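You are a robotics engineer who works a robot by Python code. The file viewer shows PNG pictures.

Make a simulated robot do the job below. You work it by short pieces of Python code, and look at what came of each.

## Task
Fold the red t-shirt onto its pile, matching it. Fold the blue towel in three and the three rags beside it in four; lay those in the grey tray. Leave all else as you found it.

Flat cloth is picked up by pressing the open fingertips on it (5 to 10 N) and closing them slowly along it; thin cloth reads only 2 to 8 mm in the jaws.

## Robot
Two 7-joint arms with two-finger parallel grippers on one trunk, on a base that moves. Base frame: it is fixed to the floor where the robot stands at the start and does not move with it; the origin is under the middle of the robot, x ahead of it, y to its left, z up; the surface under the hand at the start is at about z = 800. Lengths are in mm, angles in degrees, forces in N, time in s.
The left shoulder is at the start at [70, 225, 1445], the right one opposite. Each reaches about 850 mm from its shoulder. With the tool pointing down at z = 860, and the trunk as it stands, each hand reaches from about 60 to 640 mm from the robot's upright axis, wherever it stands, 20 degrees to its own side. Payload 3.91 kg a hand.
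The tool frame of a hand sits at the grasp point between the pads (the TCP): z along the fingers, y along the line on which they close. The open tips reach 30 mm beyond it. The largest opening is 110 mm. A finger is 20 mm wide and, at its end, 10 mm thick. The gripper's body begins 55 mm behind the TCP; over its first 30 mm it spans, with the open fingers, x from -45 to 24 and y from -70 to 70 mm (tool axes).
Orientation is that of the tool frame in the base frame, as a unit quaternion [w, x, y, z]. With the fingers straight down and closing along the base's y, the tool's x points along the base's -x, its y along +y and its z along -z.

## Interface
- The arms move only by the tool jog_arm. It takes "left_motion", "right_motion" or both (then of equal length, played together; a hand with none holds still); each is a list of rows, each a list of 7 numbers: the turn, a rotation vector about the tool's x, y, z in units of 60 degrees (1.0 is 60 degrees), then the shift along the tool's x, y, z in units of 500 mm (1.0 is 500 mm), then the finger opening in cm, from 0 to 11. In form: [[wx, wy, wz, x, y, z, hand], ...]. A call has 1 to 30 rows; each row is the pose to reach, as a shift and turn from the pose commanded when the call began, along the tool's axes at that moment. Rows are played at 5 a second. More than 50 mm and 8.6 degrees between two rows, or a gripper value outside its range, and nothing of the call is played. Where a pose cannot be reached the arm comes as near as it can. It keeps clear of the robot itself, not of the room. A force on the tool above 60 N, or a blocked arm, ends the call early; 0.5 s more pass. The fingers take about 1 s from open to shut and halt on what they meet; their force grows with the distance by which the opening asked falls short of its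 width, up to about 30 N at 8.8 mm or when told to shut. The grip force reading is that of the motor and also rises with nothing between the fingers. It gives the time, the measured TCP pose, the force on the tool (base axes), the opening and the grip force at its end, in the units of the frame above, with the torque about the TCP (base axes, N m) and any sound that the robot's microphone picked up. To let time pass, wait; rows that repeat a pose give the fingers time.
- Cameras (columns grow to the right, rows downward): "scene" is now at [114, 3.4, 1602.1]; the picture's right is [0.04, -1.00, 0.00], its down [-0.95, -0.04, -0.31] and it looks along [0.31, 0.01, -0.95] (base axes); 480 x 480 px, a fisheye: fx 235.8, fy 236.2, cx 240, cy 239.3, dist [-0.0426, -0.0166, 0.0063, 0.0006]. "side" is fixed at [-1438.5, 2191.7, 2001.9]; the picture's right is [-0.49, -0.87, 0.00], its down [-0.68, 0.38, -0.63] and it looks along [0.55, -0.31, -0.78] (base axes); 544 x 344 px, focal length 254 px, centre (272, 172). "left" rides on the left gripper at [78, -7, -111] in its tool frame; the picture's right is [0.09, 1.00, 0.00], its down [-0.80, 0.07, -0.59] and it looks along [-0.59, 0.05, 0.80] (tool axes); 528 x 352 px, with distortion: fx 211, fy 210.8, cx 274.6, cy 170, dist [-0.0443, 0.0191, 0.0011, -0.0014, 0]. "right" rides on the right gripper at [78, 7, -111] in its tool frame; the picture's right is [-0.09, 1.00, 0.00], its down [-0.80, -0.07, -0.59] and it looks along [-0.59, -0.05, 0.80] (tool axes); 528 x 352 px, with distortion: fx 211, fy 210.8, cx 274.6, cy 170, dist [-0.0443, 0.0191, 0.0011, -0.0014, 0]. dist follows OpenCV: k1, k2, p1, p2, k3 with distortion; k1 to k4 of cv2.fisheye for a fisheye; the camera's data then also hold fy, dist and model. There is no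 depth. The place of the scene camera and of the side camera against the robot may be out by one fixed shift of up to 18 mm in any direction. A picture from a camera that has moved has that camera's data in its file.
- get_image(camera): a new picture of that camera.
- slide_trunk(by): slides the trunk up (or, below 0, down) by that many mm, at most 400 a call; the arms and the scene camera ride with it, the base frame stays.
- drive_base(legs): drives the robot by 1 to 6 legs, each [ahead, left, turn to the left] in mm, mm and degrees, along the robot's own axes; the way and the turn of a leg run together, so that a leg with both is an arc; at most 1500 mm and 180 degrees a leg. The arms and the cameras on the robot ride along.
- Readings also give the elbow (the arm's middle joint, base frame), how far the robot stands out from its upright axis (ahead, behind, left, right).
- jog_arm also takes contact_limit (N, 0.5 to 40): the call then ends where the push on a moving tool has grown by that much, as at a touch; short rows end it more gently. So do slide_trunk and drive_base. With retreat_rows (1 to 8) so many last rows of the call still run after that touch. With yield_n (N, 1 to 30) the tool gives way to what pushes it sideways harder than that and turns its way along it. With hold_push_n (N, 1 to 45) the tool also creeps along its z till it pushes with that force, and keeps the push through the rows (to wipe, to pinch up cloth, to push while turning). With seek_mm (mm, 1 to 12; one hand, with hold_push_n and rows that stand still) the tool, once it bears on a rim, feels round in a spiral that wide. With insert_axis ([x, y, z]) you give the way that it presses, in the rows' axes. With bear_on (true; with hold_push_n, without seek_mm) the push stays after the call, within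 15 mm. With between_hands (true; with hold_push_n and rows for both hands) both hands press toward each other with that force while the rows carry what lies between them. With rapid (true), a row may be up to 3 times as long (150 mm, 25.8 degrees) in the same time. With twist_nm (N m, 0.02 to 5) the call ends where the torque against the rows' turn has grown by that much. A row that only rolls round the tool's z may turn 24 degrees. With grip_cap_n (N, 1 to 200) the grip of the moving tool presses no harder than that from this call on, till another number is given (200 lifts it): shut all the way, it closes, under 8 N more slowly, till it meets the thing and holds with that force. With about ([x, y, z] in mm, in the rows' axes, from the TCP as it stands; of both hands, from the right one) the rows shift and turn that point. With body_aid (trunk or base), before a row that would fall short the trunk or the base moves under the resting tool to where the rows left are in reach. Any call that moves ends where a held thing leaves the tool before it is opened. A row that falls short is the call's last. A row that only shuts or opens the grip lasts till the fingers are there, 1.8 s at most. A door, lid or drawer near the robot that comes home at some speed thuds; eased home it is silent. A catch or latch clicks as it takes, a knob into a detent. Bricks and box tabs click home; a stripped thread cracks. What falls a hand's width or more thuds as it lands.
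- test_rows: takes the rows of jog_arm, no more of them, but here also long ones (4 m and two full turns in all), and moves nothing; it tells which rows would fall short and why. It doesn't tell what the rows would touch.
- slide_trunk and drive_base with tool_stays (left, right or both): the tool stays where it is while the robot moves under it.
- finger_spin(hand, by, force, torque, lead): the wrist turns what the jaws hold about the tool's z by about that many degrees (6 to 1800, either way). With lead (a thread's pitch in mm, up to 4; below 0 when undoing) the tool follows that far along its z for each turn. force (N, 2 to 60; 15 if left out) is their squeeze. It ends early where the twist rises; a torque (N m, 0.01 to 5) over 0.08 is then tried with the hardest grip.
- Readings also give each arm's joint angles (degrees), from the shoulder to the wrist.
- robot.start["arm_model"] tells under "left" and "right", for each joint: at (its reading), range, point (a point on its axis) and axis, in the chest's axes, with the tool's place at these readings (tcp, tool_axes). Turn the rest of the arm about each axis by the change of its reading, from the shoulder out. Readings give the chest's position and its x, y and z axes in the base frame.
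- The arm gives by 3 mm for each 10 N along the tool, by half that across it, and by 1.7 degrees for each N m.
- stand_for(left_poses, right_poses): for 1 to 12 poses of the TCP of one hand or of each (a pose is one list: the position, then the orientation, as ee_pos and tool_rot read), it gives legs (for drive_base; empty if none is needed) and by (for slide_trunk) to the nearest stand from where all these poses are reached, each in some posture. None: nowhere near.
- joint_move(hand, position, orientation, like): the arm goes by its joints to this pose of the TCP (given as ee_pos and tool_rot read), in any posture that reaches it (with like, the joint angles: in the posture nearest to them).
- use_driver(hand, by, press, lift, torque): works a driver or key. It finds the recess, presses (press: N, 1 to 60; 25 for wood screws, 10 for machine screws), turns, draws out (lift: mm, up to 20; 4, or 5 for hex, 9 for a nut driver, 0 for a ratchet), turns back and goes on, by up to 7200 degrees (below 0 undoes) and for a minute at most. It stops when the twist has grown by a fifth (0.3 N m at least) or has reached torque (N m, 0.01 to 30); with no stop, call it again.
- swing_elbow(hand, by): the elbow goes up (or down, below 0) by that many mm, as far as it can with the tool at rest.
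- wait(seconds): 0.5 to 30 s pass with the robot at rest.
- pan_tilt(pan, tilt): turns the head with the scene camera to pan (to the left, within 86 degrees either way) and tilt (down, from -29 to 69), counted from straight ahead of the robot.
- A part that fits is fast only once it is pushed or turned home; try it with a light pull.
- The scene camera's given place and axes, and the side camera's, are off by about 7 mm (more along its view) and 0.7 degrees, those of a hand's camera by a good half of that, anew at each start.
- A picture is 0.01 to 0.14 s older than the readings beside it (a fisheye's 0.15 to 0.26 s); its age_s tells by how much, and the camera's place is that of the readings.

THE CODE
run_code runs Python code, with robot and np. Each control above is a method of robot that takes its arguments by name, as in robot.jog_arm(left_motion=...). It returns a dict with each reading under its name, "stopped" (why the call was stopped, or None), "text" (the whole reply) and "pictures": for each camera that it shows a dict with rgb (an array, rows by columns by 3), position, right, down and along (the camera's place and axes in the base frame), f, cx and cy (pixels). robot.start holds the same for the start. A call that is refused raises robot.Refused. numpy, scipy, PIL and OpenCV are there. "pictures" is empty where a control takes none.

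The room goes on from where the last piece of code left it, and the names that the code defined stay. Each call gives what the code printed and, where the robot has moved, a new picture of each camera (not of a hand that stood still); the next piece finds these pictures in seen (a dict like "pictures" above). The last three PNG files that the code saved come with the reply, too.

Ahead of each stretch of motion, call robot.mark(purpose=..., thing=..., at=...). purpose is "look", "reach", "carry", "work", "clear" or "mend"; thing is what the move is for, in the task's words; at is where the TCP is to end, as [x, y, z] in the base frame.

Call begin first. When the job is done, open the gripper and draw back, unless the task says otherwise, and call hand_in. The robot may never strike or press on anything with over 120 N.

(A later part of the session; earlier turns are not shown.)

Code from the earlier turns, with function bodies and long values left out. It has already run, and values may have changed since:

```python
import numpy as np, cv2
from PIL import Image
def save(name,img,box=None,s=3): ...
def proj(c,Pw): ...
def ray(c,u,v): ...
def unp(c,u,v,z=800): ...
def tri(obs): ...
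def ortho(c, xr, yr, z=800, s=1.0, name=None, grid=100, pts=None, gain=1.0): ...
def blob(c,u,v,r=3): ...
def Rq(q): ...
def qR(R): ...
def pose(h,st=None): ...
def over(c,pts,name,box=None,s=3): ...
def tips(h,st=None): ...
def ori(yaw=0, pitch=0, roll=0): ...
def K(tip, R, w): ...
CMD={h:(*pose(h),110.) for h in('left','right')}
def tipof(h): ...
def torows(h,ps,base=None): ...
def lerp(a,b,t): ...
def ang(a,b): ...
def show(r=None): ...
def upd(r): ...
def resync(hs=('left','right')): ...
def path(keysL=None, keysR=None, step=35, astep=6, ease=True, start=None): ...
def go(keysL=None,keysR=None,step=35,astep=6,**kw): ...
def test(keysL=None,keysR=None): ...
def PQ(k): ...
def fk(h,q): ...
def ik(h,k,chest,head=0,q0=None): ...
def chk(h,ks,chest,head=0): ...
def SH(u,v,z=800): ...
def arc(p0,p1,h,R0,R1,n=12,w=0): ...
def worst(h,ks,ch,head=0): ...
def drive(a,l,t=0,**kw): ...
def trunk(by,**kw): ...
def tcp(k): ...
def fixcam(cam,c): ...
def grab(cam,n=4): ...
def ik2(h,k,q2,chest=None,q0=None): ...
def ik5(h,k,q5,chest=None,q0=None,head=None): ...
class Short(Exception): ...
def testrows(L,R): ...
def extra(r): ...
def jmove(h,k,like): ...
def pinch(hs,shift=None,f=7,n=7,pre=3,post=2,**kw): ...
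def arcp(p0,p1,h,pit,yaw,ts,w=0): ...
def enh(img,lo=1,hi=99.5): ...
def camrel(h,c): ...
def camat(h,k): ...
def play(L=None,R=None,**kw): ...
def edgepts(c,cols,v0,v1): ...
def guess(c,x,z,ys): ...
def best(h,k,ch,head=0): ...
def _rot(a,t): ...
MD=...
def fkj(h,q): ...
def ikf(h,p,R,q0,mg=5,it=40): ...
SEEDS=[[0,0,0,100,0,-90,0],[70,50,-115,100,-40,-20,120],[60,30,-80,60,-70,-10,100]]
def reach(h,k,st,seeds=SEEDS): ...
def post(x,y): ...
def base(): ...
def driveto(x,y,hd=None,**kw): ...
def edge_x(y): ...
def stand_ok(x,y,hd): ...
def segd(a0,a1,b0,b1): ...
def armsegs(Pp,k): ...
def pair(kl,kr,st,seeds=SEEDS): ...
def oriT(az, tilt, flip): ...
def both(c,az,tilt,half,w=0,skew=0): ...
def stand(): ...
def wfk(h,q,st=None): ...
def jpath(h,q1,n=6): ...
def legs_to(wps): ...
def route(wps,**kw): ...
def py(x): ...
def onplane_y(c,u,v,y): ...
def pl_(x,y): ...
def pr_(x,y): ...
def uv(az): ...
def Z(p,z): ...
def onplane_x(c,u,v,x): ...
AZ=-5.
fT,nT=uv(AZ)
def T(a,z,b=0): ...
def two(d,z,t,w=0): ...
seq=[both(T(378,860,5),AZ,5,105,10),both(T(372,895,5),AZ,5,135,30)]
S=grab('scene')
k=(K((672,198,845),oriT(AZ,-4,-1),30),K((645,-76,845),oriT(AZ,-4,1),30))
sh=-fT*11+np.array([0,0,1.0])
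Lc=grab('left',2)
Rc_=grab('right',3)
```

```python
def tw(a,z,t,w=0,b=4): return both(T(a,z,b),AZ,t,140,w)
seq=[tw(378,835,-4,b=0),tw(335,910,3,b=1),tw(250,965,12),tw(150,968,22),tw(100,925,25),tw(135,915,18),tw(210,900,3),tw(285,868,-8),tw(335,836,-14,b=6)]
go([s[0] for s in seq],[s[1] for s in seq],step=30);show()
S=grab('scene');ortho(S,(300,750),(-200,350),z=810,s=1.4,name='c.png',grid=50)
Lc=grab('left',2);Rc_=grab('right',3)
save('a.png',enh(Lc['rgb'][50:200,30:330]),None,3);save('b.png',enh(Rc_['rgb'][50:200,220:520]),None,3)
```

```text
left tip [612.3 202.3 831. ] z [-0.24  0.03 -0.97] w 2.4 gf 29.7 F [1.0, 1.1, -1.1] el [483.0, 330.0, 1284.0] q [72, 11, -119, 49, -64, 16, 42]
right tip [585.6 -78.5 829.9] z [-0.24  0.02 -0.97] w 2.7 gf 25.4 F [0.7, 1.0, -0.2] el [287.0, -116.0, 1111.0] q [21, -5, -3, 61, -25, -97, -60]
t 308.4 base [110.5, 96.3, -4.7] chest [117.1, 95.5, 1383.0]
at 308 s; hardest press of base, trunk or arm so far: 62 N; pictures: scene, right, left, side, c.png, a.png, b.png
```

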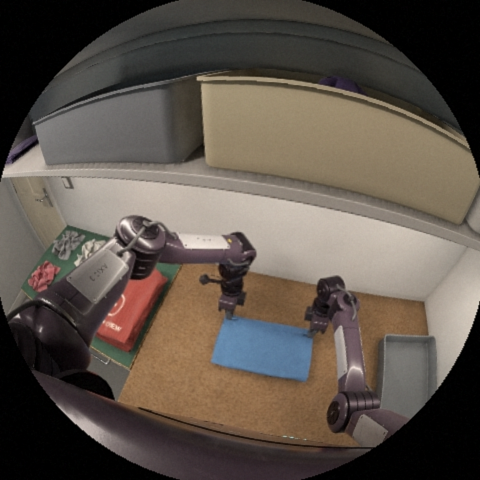

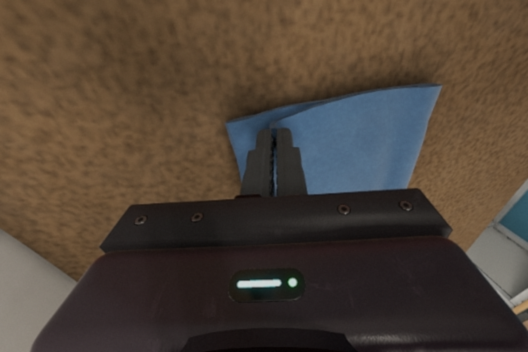

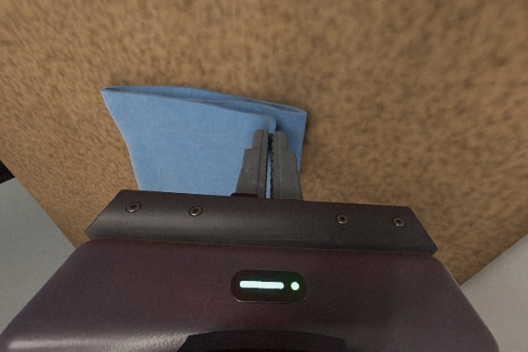

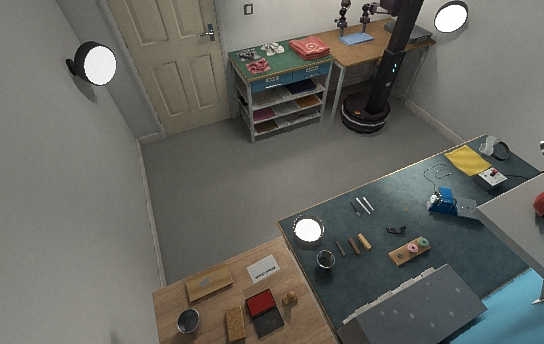

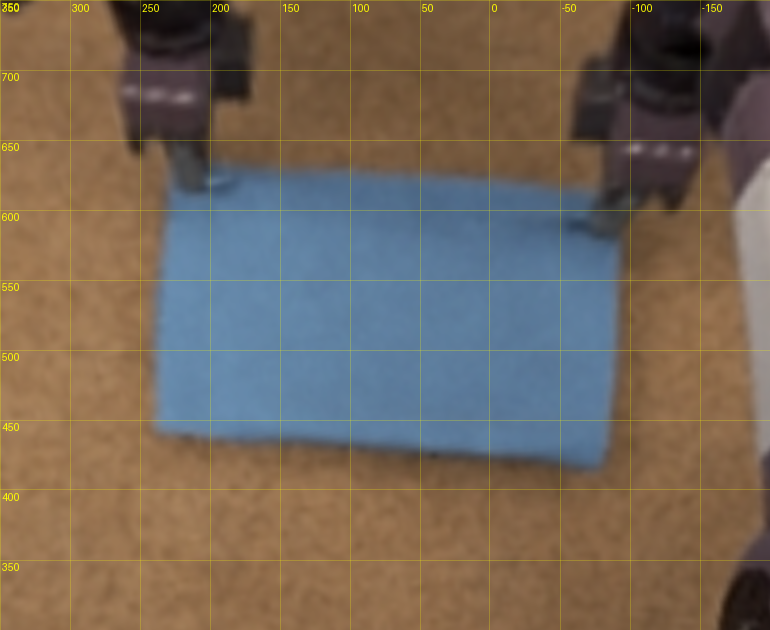

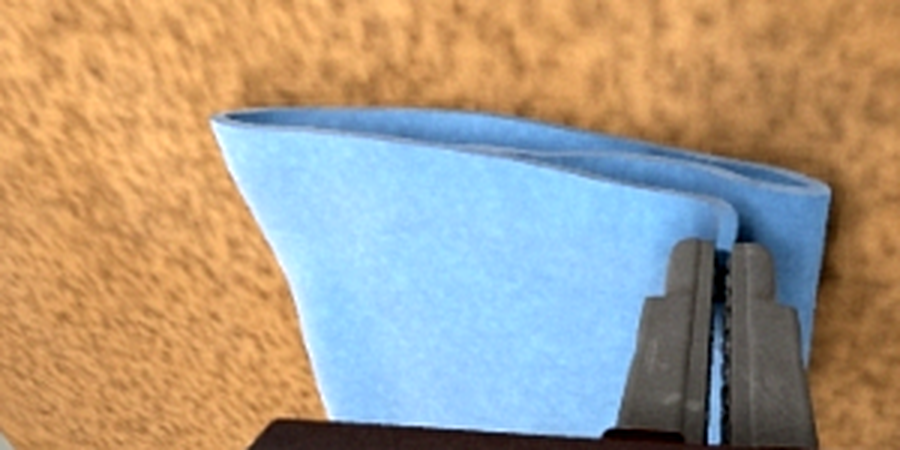

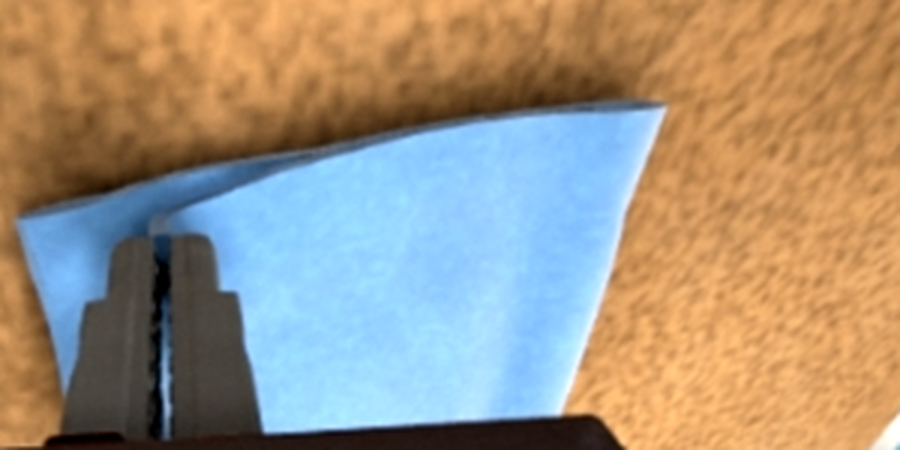

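```python
resync()
k=tw(346,826,-14,b=7);go([k[0]],[k[1]],step=8)
robot.mark(purpose="clear",thing="blue towel",at=[600,60,930])
a=tw(352,828,-13,20,b=7)
seq=[tw(375,829,-6,20,b=7),tw(385,865,0,22,b=7),tw(330,935,8,30,b=7)]
L,R=path([s[0] for s in seq],[s[1] for s in seq],step=20,start={'left':a[0],'right':a[1]})
play([a[0]]*4+L,[a[1]]*4+R);show()
S=grab('scene');ortho(S,(80,750),(-720,350),z=810,s=1.2,name='c.png',grid=50)
Lc=grab('left',2);Rc_=grab('right',3)
save('a.png',enh(Lc['rgb'][50:200,60:360]),None,3);save('b.png',enh(Rc_['rgb'][50:200,200:500]),None,3)
```

```text
left tip [605.2 199.9 934.8] z [ 0.14 -0.01 -0.99] w 28.6 gf 0.1 F [0.5, 0.7, -3.0] el [471.0, 443.0, 1359.1] q [87, 34, -115, 97, -59, -14, 62]
right tip [580.4 -78.1 936.1] z [ 0.14 -0.01 -0.99] w 28.6 gf 0.0 F [0.6, 1.4, 0.3] el [202.0, -118.0, 1085.0] q [4, -3, -6, 100, -29, -98, -56]
t 314.4 base [110.5, 96.3, -4.7] chest [116.1, 96.2, 1382.0]
at 314 s; hardest press of base, trunk or arm so far: 62 N; pictures: scene, right, left, side, c.png, a.png, b.png
```

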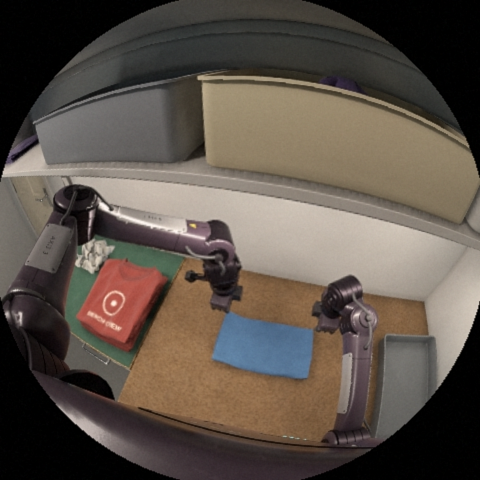

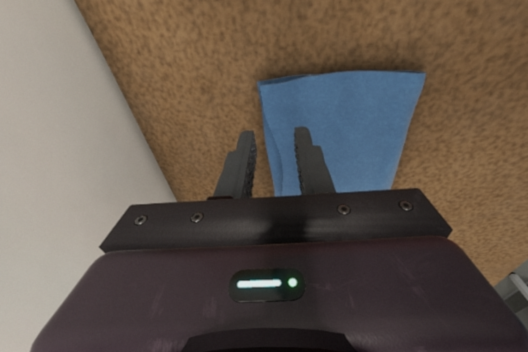

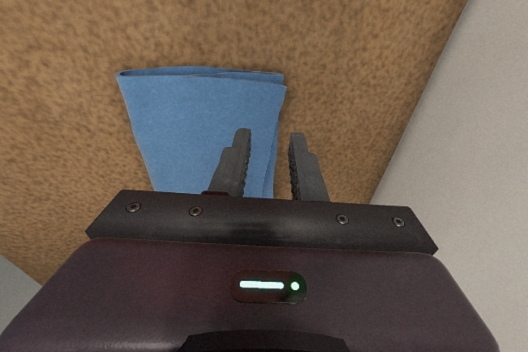

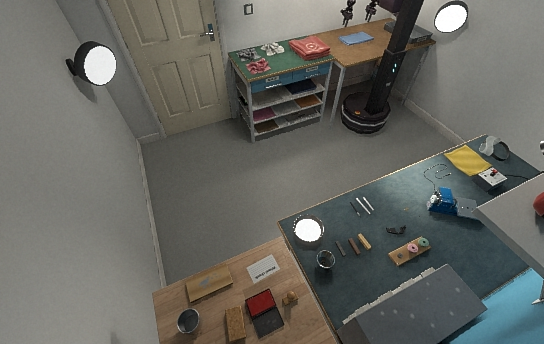

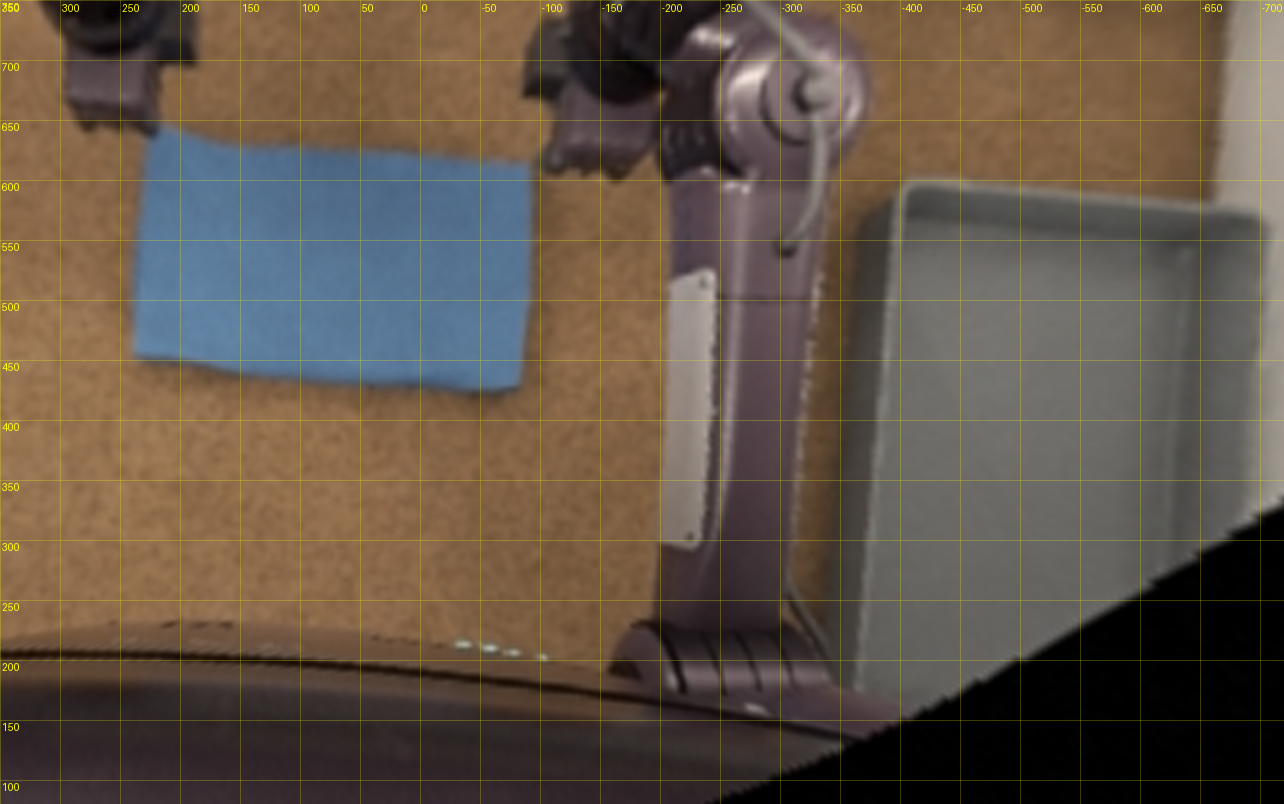

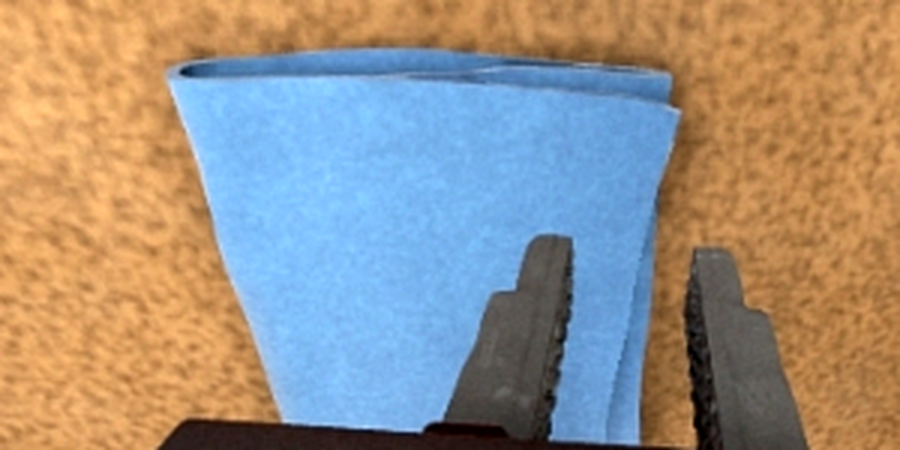

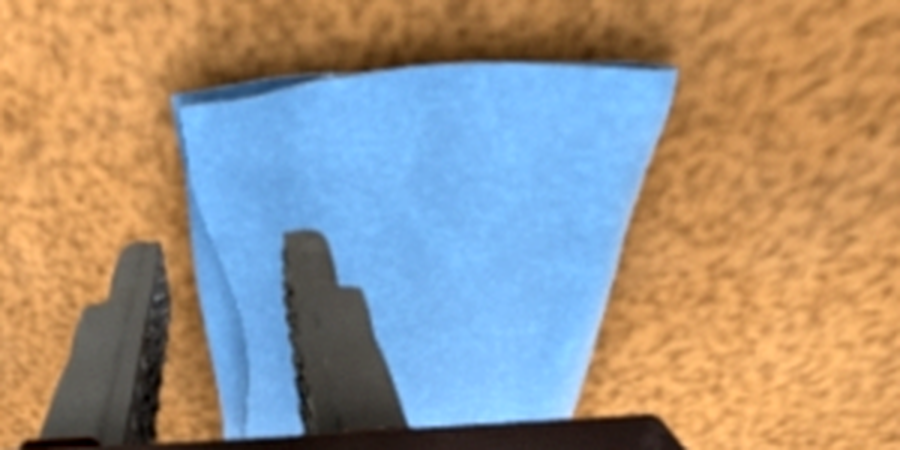

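```python
import inspect
show()
c=grab('scene',1); save('a.png',c['rgb'],None,2) if True else None
```

```text
left tip [605.2 199.9 934.8] z [ 0.14 -0.01 -0.99] w 28.6 gf 0.1 F [0.5, 0.7, -3.0] el [471.0, 443.0, 1359.1] q [87, 34, -115, 97, -59, -14, 62]
right tip [580.4 -78.1 936.1] z [ 0.14 -0.01 -0.99] w 28.6 gf 0.0 F [0.6, 1.4, 0.3] el [202.0, -118.0, 1085.0] q [4, -3, -6, 100, -29, -98, -56]
t 314.4 base [110.5, 96.3, -4.7] chest [116.1, 96.2, 1382.0]
at 314 s; hardest press of base, trunk or arm so far: 62 N; pictures: a.png
```

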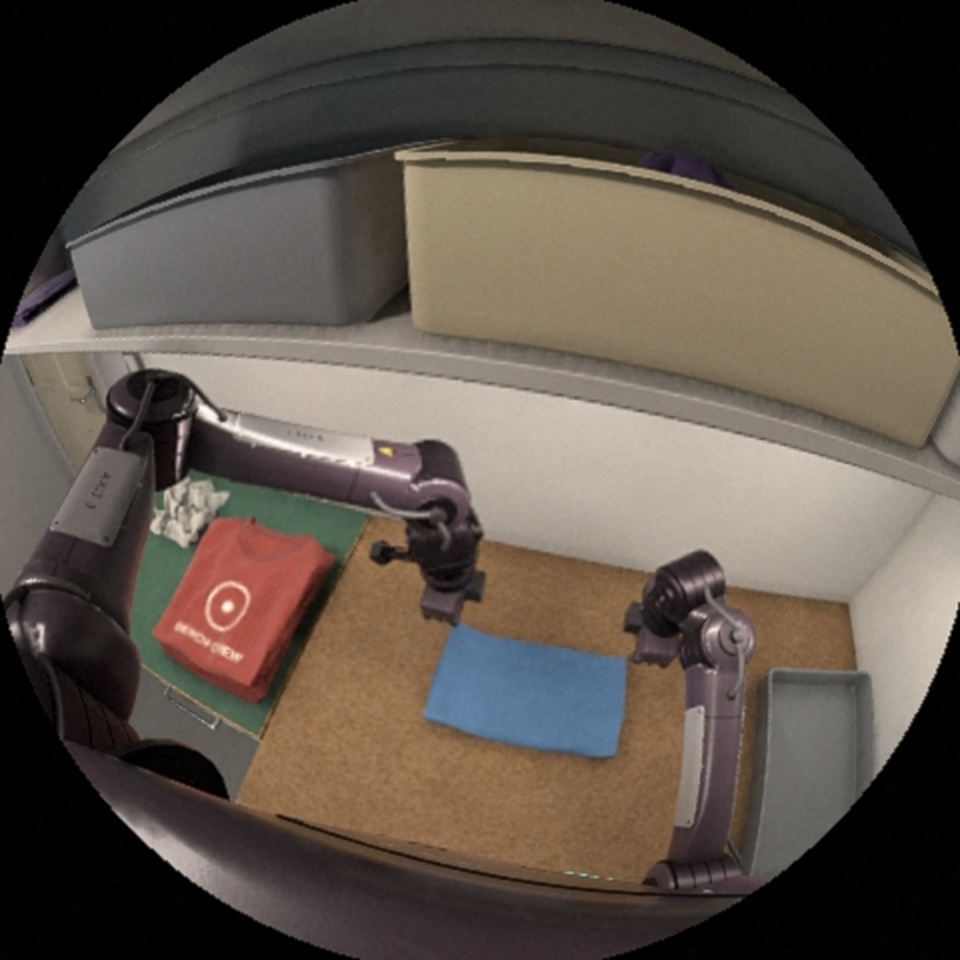

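```python
print(SEEDS)
c=grab('scene',4)
ortho(c,(100,850),(-700,350),z=805,s=1,name='o.png',grid=100)
s_=grab('side',2); save('s.png',s_['rgb'],None,2)
```

```text
[[0, 0, 0, 100, 0, -90, 0], [70, 50, -115, 100, -40, -20, 120], [60, 30, -80, 60, -70, -10, 100]]
at 314 s; hardest press of base, trunk or arm so far: 62 N; pictures: o.png, s.png
```

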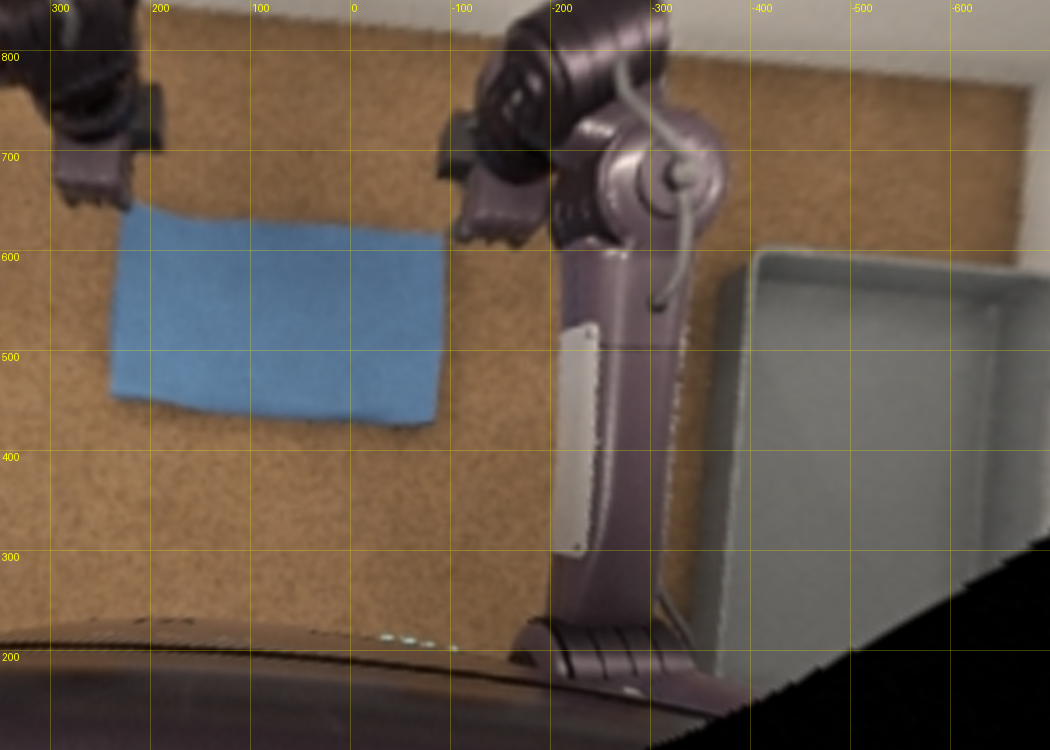

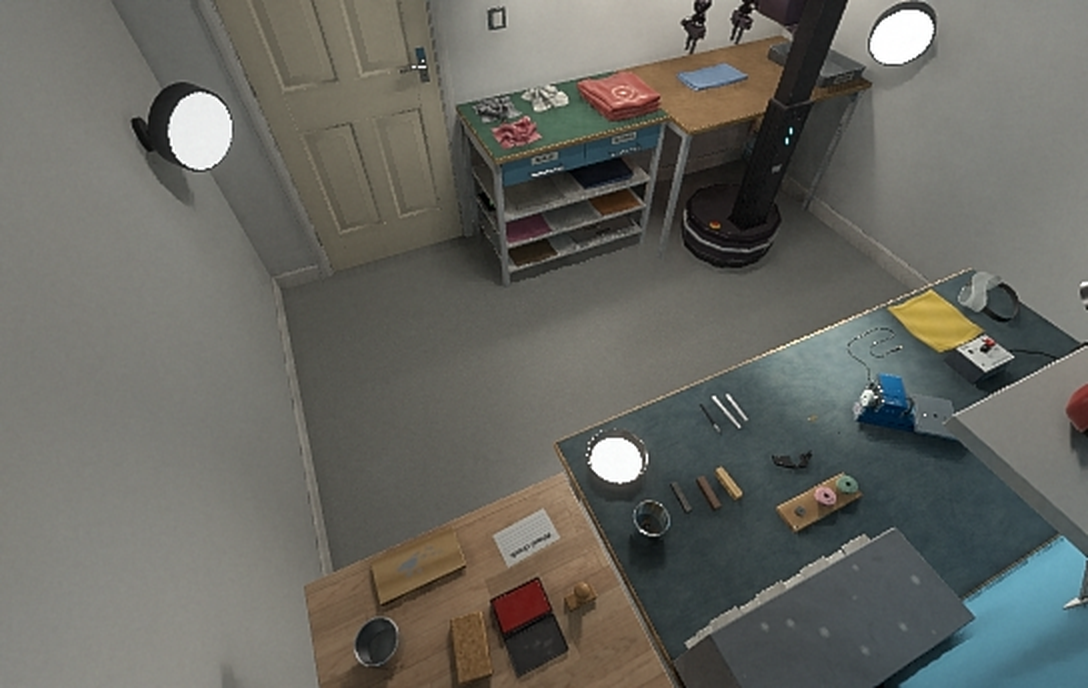

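```python
cl=grab('left',6);cr=grab('right',6)
save('l.png',cl['rgb'],None,2);save('r.png',cr['rgb'],None,2)
a=ortho(cl,(380,720),(50,300),z=810,s=2.5,name='ol.png',grid=50);b=ortho(cr,(380,720),(-160,90),z=810,s=2.5,name='or.png',grid=50)
im=Image.new('RGB',(1250,850));im.paste(Image.open('ol.png'),(0,0));im.paste(Image.open('or.png'),(625,0));im.save('o.png')
```

```text
at 314 s; hardest press of base, trunk or arm so far: 62 N; pictures: ol.png, or.png, o.png
```

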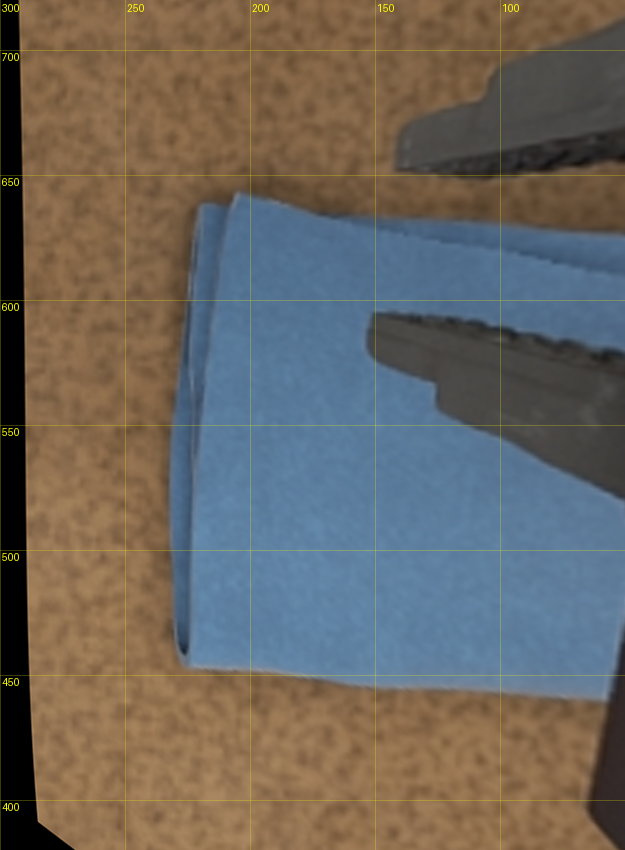

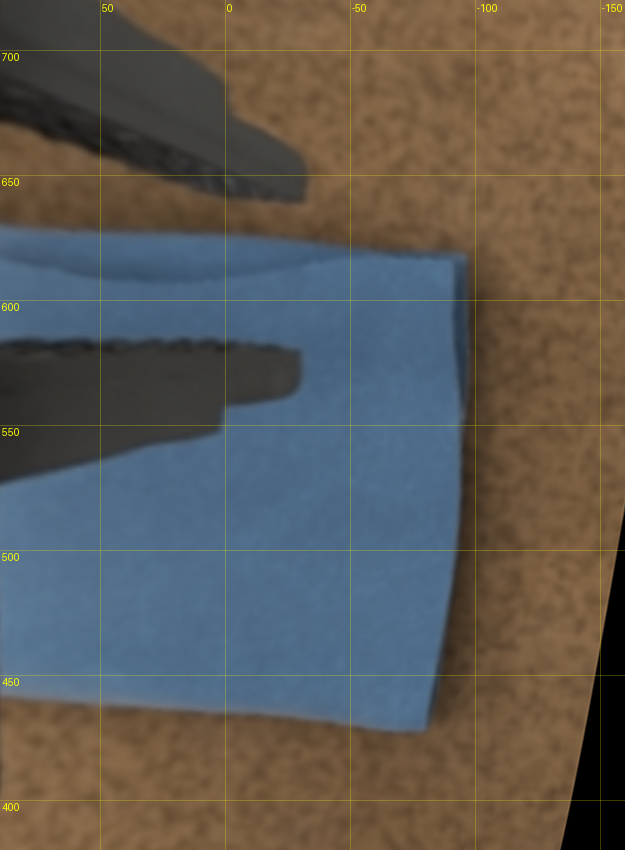

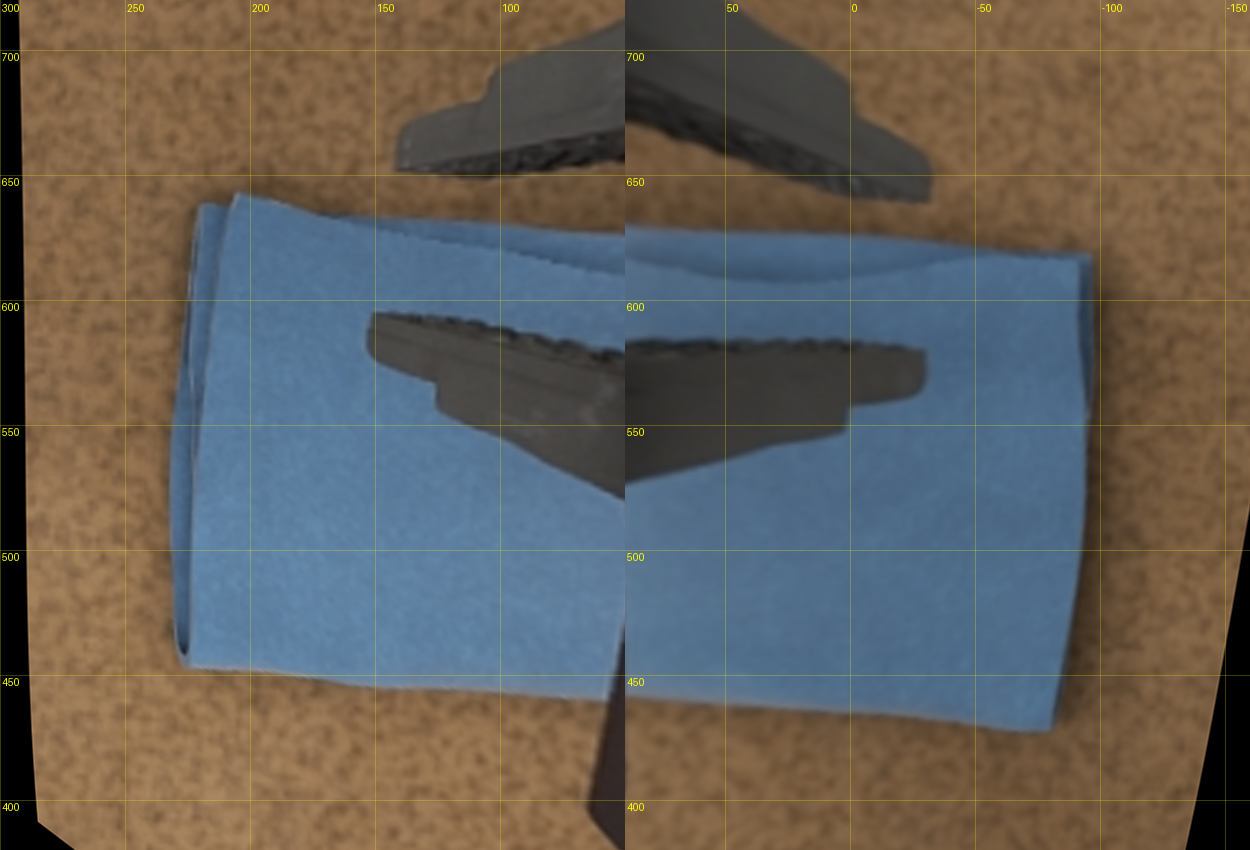

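```python
print(MD['left']['lo'],MD['left']['hi']);print(MD['right']['lo'],MD['right']['hi'])
fG,nG=uv(-4)
cG=np.array([626,62,0.])
gl,gr=both(Z(cG-fG*11,806),-4,-11,116,42)
for st in [stand(),(116,96,1445,-4.7),(116,60,1445,-4.7),(116,60,1300,-4.7),(116,60,1200,-4.7)]:
    for sd in ([SEEDS[0]],[SEEDS[1]]):
        e,d,a,b=pair(gl,gr,st,sd);print(st,round(e,1),round(d),np.round(a[0]),a[2][3].round(),np.round(b[0]),b[2][3].round())
```

```text
[ -66.  -23. -147.    2.  -84. -115. -172.] [170. 147. 147. 144.  84. 115. 172.]
[ -66.  -23. -147.    2.  -84. -115. -172.] [170. 147. 147. 144.  84. 115. 172.]
(116.1, 96.2, 1382.0, np.float64(-4.991084004340705)) 0.2 232 [ 25.  -3.  -6.  51. -33. -87. -50.] [ 346.  284. 1120.] [ 27.  -4.  -9.  48. -32. -86. -49.] [ 320. -123. 1126.]
(116.1, 96.2, 1382.0, np.float64(-4.991084004340705)) 0.2 192 [  72.    4. -133.   44.  -53.   25.   52.] [ 484.  293. 1280.] [  71.   -1. -134.   39.  -53.   27.   51.] [ 443. -139. 1274.]
(116, 96, 1445, -4.7) 0.3 232 [ 34.  -3. -14.  28. -26. -71. -53.] [ 383.  281. 1208.] [ 36.  -5. -15.  25. -22. -70. -56.] [ 356. -120. 1214.]
(116, 96, 1445, -4.7) 12.1 193 [  61.   -5. -142.   25.  -45.   32.   53.] [ 451.  257. 1290.] [  62.   -6. -142.   25.  -45.   31.   53.] [ 420. -111. 1290.]
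(116, 60, 1445, -4.7) 0.6 232 [ 31.   1. -11.  33. -28. -73. -54.] [ 372.  264. 1199.] [ 34. -11. -11.  25.  -0. -71. -75.] [ 351. -123. 1214.]
(116, 60, 1445, -4.7) 26.5 170 [  61.   -2. -142.   25.  -45.   33.   50.] [ 454.  237. 1288.] [  62.  -12. -142.   25.  -48.   28.   57.] [ 418. -117. 1294.]
(116, 60, 1300, -4.7) 0.0 232 [  21.   -7.    6.   71.  -36. -105.  -55.] [ 321.  233. 1029.] [  24.  -11.   -4.   65.  -33. -102.  -48.] [ 305. -123. 1039.]
(116, 60, 1300, -4.7) 0.2 202 [  85.   17. -127.   65.  -59.   19.   52.] [ 495.  326. 1262.] [  82.    4. -126.   56.  -61.   22.   56.] [ 459. -197. 1249.]
(116, 60, 1200, -4.7) 75.7 232 [   9.   -4.   -0.   98.  -20. -110.  -69.] [295. 324. 919.] [  21.  -12.   -9.   81.  -12. -110.  -65.] [ 294. -115.  935.]
(116, 60, 1200, -4.7) 0.4 202 [  95.   23. -120.   77.  -70.   20.   54.] [ 490.  358. 1217.] [  93.   10. -118.   69.  -71.   22.   59.] [ 458. -230. 1208.]
at 314 s; hardest press of base, trunk or arm so far: 62 N; pictures: none, as the robot has not moved
```

```python
CT=np.array([365.,-490,0]);uT,vT=uv(-5)
def TR(u,v,z): return CT+uT*u+vT*v+np.array([0,0,z])
def trayk(v,z,tilt,w=0,u=0,half=116): return both(TR(u,v,z),-95,tilt,half,w)
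wall_y=lambda x:-678+0.087*(772-x)
def room(Pp):
    # least clearance of arm joints to right wall / shelf
    c=1e3
    pts=[Pp[1]+(Pp[3]-Pp[1])*t for t in (0,.5,1)]+[Pp[3]+(Pp[5]-Pp[3])*t for t in (.33,.66,1)]
    for p in pts:
        c=min(c,p[1]-wall_y(p[0])-58)
        dx=497+0.087*p[1]-p[0];dz=1410-p[2]
        c=min(c,(np.hypot(max(dx,0),max(dz,0)))-58)
    return c
PS=[trayk(-100,1060,30),trayk(-100,975,30),trayk(60,815,15),trayk(130,1060,15)]
res=[]
import time;t0=time.time()
for hd in (-35,-45,-55,-65,-75):
  for y in (-60,-120,-180,-240,-300):
    xm=max(x for x in range(-100,130,5) if stand_ok(x,y,hd))
    for x in (xm,xm-70):
      for zc in (1300,1380):
        st=(x,y,zc,hd);E=0;D=1e3;C=1e3
        for kl,kr in PS[:3]:
            e,d,a,b=pair(kl,kr,st,[SEEDS[0]]);E=max(E,e);D=min(D,d);C=min(C,room(a[2]),room(b[2]))
            if E>3:break
        if E<=3:res.append((st,round(D),round(C),np.round(a[0]).astype(int).tolist(),np.round(b[0]).astype(int).tolist()))
print(time.time()-t0)
for r in res:print(r)
```

```text
1.4279365539550781
((70, -60, 1380, -45), 232, 101, [32, 3, -31, 50, -43, -54, -72], [1, 20, -43, 96, -2, -83, 6])
((0, -60, 1380, -45), 228, 101, [41, 2, -26, 33, -41, -49, -82], [10, 11, -45, 83, -3, -84, 7])
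((60, -60, 1380, -55), 232, 101, [23, 10, -18, 61, -45, -58, -71], [10, 13, -51, 87, -4, -83, 5])
((-10, -60, 1380, -55), 232, 101, [30, 12, -13, 49, -45, -54, -80], [18, 2, -53, 72, -4, -82, 6])
((45, -60, 1380, -65), 232, 101, [13, 15, -2, 70, -48, -60, -73], [17, 3, -58, 76, -6, -81, 3])
((-25, -60, 1300, -65), 205, 101, [20, 7, 22, 72, -60, -78, -83], [23, -8, -55, 73, -9, -91, 4])
((-25, -60, 1380, -65), 221, 101, [20, 17, 3, 58, -49, -57, -81], [25, -10, -59, 57, -6, -78, 5])
((-30, -120, 1380, -65), 181, 102, [10, 16, 14, 69, -54, -60, -83], [22, -11, -66, 60, -4, -81, 10])
((35, -60, 1300, -75), 195, 101, [9, -2, 36, 89, -62, -84, -83], [20, -6, -60, 78, -12, -91, 1])
((35, -60, 1380, -75), 210, 101, [3, 15, 15, 77, -51, -61, -75], [22, -7, -65, 64, -8, -78, 2])
((25, -180, 1380, -75), 137, 83, [-12, 6, 34, 92, -60, -62, -83], [17, -8, -79, 70, -4, -84, 13])
at 314 s; hardest press of base, trunk or arm so far: 62 N; pictures: none, as the robot has not moved
```

```python
pl,pr=both(Z(cG-fG*11,885),-4,-11,116,42)
q,e,Pp=reach('left',pl,stand(),[SEEDS[0]]);print(q.round(),e,Pp[3].round())
jpath('left',q,9)
for st in [(60,-60,1382,-50),(60,-40,1382,-50)]:
  for kl,kr in PS:
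    e,d,a,b=pair(kl,kr,st,[SEEDS[0]]);Rz=_rot((0,0,1),np.radians(-st[3]))
    print(round(e,1),round(d),np.round(a[0]),(Rz@(a[2][3]-st[:3])).round(),np.round(b[0]),(Rz@(b[2][3]-st[:3])).round())
```

```text
[  22.   -8.    2.   68.  -35. -104.  -52.] 0.00554019544301678 [ 326.  260. 1114.]
  tip [605. 200. 938.] el [ 473.  443. 1360.] wr [ 572.  203. 1156.]
  tip [649.  96. 972.] el [ 479.  416. 1325.] wr [ 576.  135. 1176.]
  tip [ 686.   18. 1022.] el [ 477.  390. 1289.] wr [ 580.   82. 1204.]
  tip [ 720.  -21. 1069.] el [ 468.  366. 1253.] wr [ 591.   51. 1232.]
  tip [ 753.  -17. 1096.] el [ 452.  342. 1218.] wr [ 610.   41. 1252.]
  tip [ 773.   21. 1087.] el [ 429.  320. 1186.] wr [ 635.   54. 1255.]
  tip [ 766.   78. 1039.] el [ 400.  299. 1157.] wr [ 661.   85. 1232.]
  tip [717. 135. 964.] el [ 365.  279. 1132.] wr [ 675.  128. 1180.]
  tip [623. 178. 885.] el [ 326.  260. 1114.] wr [ 665.  176. 1101.]
0.1 232 [ 46.  -9.  -8.  57. -52. -71. -70.] [ 293.  172. -190.] [  17.   18.  -26.  111.  -14. -109.   -8.] [ 168. -312. -269.]
0.1 232 [ 46.  -3. -23.  47. -46. -53. -67.] [ 296.  201. -193.] [ 15.  24. -34. 103. -11. -96.  -1.] [ 156. -337. -265.]
0.3 232 [ 28.   7. -25.  55. -44. -55. -72.] [ 223.  253. -254.] [  6.  16. -47.  90.  -3. -83.   6.] [ 112. -294. -289.]
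115.3 191 [  14.  -11.   -2.  107.   -0. -110. -131.] [ 156.  168. -281.] [   7.   54.  -73.  134.   62. -110.  -18.] [  -9. -234. -291.]
0.3 232 [ 51.  -9. -11.  49. -49. -66. -70.] [ 308.  172. -171.] [  18.   18.  -24.  109.  -14. -107.  -10.] [ 173. -311. -268.]
0.5 232 [ 51.  -5. -25.  38. -43. -49. -68.] [ 311.  188. -171.] [ 16.  23. -32. 101. -12. -95.  -3.] [ 160. -335. -264.]
0.0 232 [ 32.   5. -27.  48. -42. -53. -72.] [ 242.  242. -243.] [  6.  16. -44.  89.  -4. -82.   3.] [ 113. -293. -289.]
80.4 197 [  17.  -12.   -2.  103.   -3. -109. -128.] [ 170.  161. -275.] [  17.   52.  -71.  130.   64. -110.  -21.] [  22. -262. -295.]
at 314 s; hardest press of base, trunk or arm so far: 62 N; pictures: none, as the robot has not moved
```

```python
robot.mark(purpose='reach',thing='blue towel',at=tcp(gl))
r=robot.swing_elbow(hand='left',by=-270);upd(r);resync();print(r['text'][:300]);show()
```

```text
>> left hand out of reach, approached as far as the arm can: row 1
t: 316.1
left_ee_pos: [600.8, 200.7, 964.4]
left_tool_rot: [0.053, 0.735, 0.675, 0.048]
left_ft_force: [-1.3, 0.8, -1.3]
left_ft_torque: [-0.24, -0.2, -0.07]
left_width: 28.6
left_grasp_force: 0.1
left_joint angles: [50.7, 35.3, -65.8, 91.5, -83.0, -37.4, 45.6]
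left_elbow: [416.0, 454.0, 1229.0]
lef
left tip [605.1 200.3 934.7] z [ 0.14 -0.01 -0.99] w 28.6 gf 0.1 F [-1.3, 0.8, -1.3] el [416.0, 454.0, 1229.0] q [51, 35, -66, 92, -83, -37, 46]
right tip [580.4 -77.9 936.3] z [ 0.14 -0.01 -0.99] w 28.6 gf 0.2 F [0.0, 1.1, -0.7] el [202.0, -119.0, 1087.0] q [4, -3, -6, 100, -29, -97, -55]
t 316.1 base [110.5, 96.3, -4.7] chest [115.7, 96.3, 1384.2]
at 316 s; hardest press of base, trunk or arm so far: 62 N; pictures: scene, side
```

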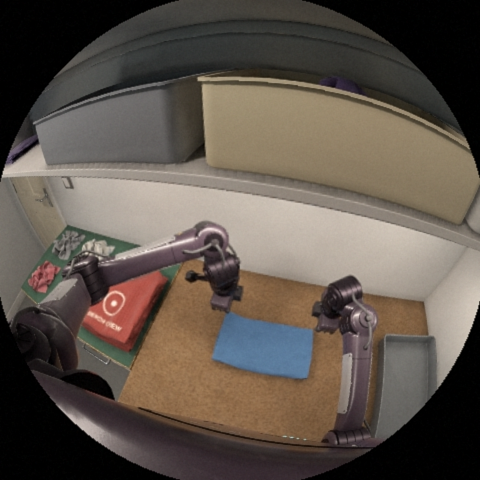

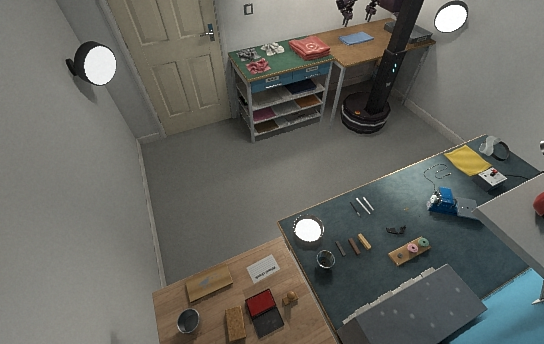

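```python
pl,pr=both(Z(cG-fG*11,872),-4,-11,116,42)
q,e,Pp=reach('left',pl,stand(),[SEEDS[0]]);print(q.round(),e,Pp[3].round())
jpath('left',q,7)
```

```text
[  22.   -7.    0.   66.  -35. -101.  -51.] 0.008275041992599612 [ 328.  265. 1116.]
  tip [604. 201. 938.] el [ 418.  454. 1230.] wr [ 572.  203. 1155.]
  tip [666. 146. 964.] el [ 416.  423. 1204.] wr [ 595.  168. 1171.]
  tip [713. 124. 986.] el [ 408.  392. 1180.] wr [ 619.  148. 1183.]
  tip [739. 129. 989.] el [ 394.  360. 1159.] wr [ 641.  141. 1185.]
  tip [736. 151. 966.] el [ 376.  328. 1140.] wr [ 660.  147. 1172.]
  tip [698. 172. 922.] el [ 354.  297. 1126.] wr [ 670.  161. 1140.]
  tip [623. 178. 872.] el [ 328.  265. 1116.] wr [ 665.  176. 1088.]
at 316 s; hardest press of base, trunk or arm so far: 62 N; pictures: none, as the robot has not moved
```

```python
robot.mark(purpose='reach',thing='blue towel',at=tcp(gl))
jmove('left',pl,q);CMD['left']=(CMD['left'][0],CMD['left'][1],28.6)
ql,qr=both(Z(cG-fG*11,845),-4,-11,116,42)
go([lerp(pl,ql,.5),ql],[pr,qr],step=30);show()
cl=grab('left',6);cr=grab('right',6)
def duo(cl,cr,xr,yl,yr,z,s=3,ptsl=None,ptsr=None,name='o.png',grid=50,gain=1):
    ortho(cl,xr,yl,z=z,s=s,name='ol.png',grid=grid,pts=ptsl,gain=gain);ortho(cr,xr,yr,z=z,s=s,name='or.png',grid=grid,pts=ptsr,gain=gain)
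    a=Image.open('ol.png');b=Image.open('or.png');im=Image.new('RGB',(a.width+b.width+6,a.height));im.paste(a,(0,0));im.paste(b,(a.width+6,0));im.save(name)
    import os;os.remove('ol.png');os.remove('or.png')
duo(cl,cr,(520,700),(80,260),(-140,40),812,ptsl=tips('left'),ptsr=tips('right'))
```

```text
left tip [624.  178.9 845. ] z [-0.19  0.02 -0.98] w 42.4 gf 0.0 F [0.3, 0.4, -0.6] el [330.0, 274.0, 1116.0] q [22, -5, -2, 61, -35, -96, -50]
right tip [606.9 -53.4 844.1] z [-0.19  0.01 -0.98] w 42.9 gf 0.0 F [-0.2, 1.5, -0.8] el [297.0, -111.0, 1117.0] q [23, -6, -7, 61, -24, -95, -58]
t 320.9 base [110.5, 96.3, -4.7] chest [116.5, 95.6, 1383.7]
at 321 s; hardest press of base, trunk or arm so far: 62 N; pictures: scene, right, left, side, o.png
```

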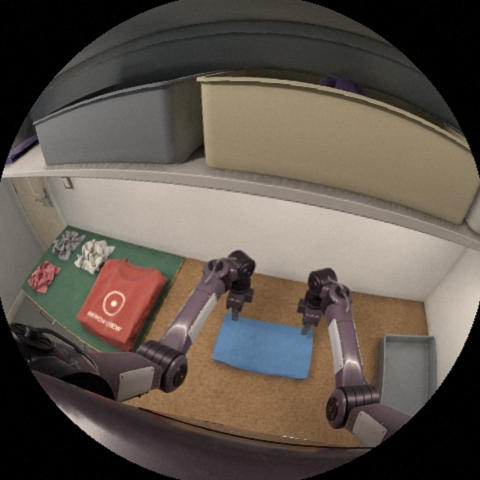

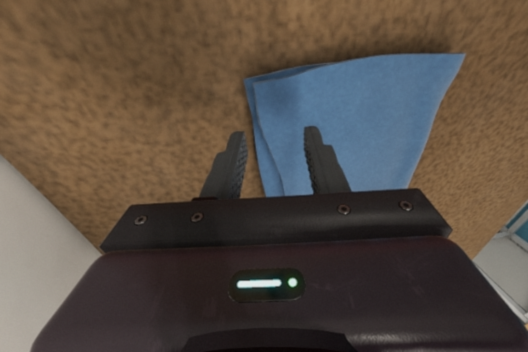

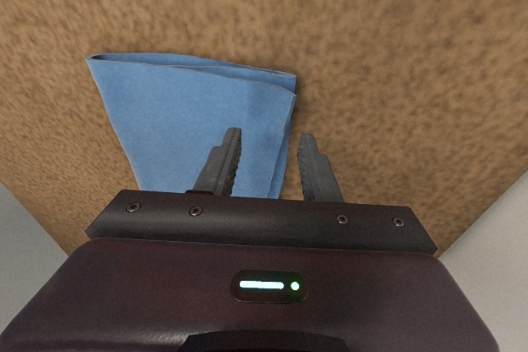

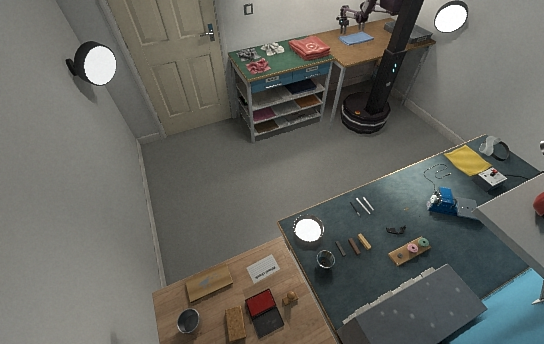

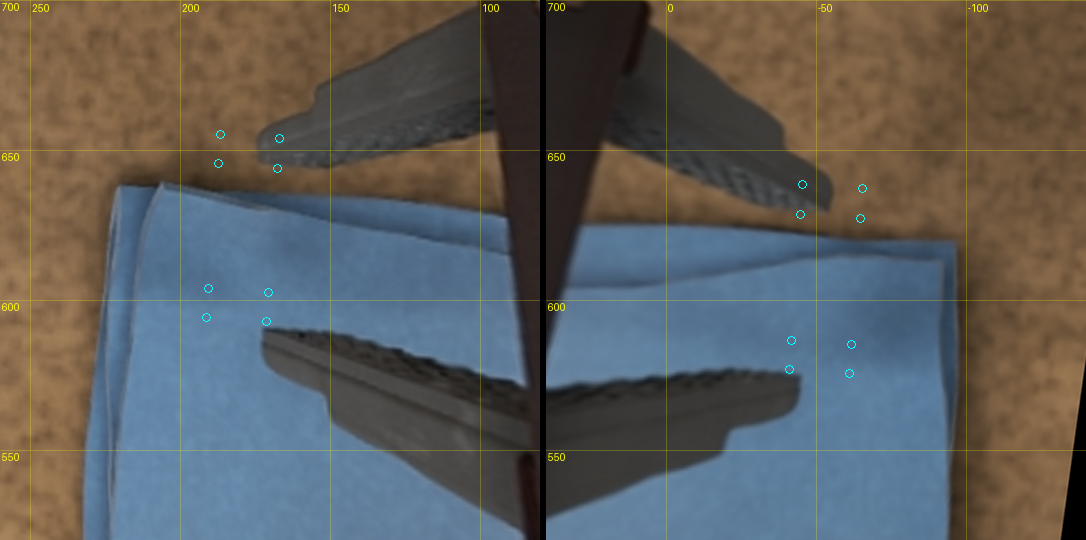

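```python
robot.mark(purpose='reach',thing='blue towel',at=tcp(gl))
g1,g2=both(Z(cG-fG*10,808),-4,-11,116,42)
go([g1],[g2],step=20);show()
r=pinch(['left','right'],{'left':-fG*20,'right':-fG*20},f=9,n=8,pre=3,grip_cap_n=25);show()
cl=grab('left',4);cr=grab('right',4)
def pairimg(cl,cr,box=(130,20,410,220),s=2.5,name='p.png'):
    a=Image.fromarray(cl['rgb']).crop(box);b=Image.fromarray(cr['rgb']).crop(box);w,h=int(a.width*s),int(a.height*s)
    im=Image.new('RGB',(2*w+6,h));im.paste(a.resize((w,h),Image.LANCZOS),(0,0));im.paste(b.resize((w,h),Image.LANCZOS),(w+6,0));im.save(name)
pairimg(cl,cr)
```

```text
left tip [624.2 179.1 808.2] z [-0.19  0.02 -0.98] w 42.4 gf 0.1 F [0.5, 1.0, 0.3] el [341.0, 283.0, 1120.0] q [25, -3, -6, 53, -32, -88, -50]
right tip [607.7 -54.7 807.9] z [-0.19  0.01 -0.98] w 42.9 gf 0.3 F [0.5, 0.6, 1.7] el [308.0, -118.0, 1123.0] q [25, -5, -9, 52, -23, -88, -58]
t 322.2 base [110.5, 96.3, -4.7] chest [116.0, 95.7, 1383.8]
left tip [608.1 180.9 810. ] z [-0.18  0.01 -0.98] w 6.2 gf 22.6 F [4.1, 1.2, 9.9] el [321.0, 286.0, 1110.0] q [20, -3, -5, 59, -34, -89, -49]
right tip [590.8 -51.4 810. ] z [-0.18  0.01 -0.98] w 9.7 gf 22.3 F [5.8, 2.3, 9.2] el [289.0, -117.0, 1112.0] q [21, -5, -9, 58, -24, -90, -57]
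t 325.2 base [110.5, 96.4, -4.7] chest [114.8, 96.3, 1383.8]
at 325 s; hardest press of base, trunk or arm so far: 62 N; pictures: scene, right, left, side, p.png
```

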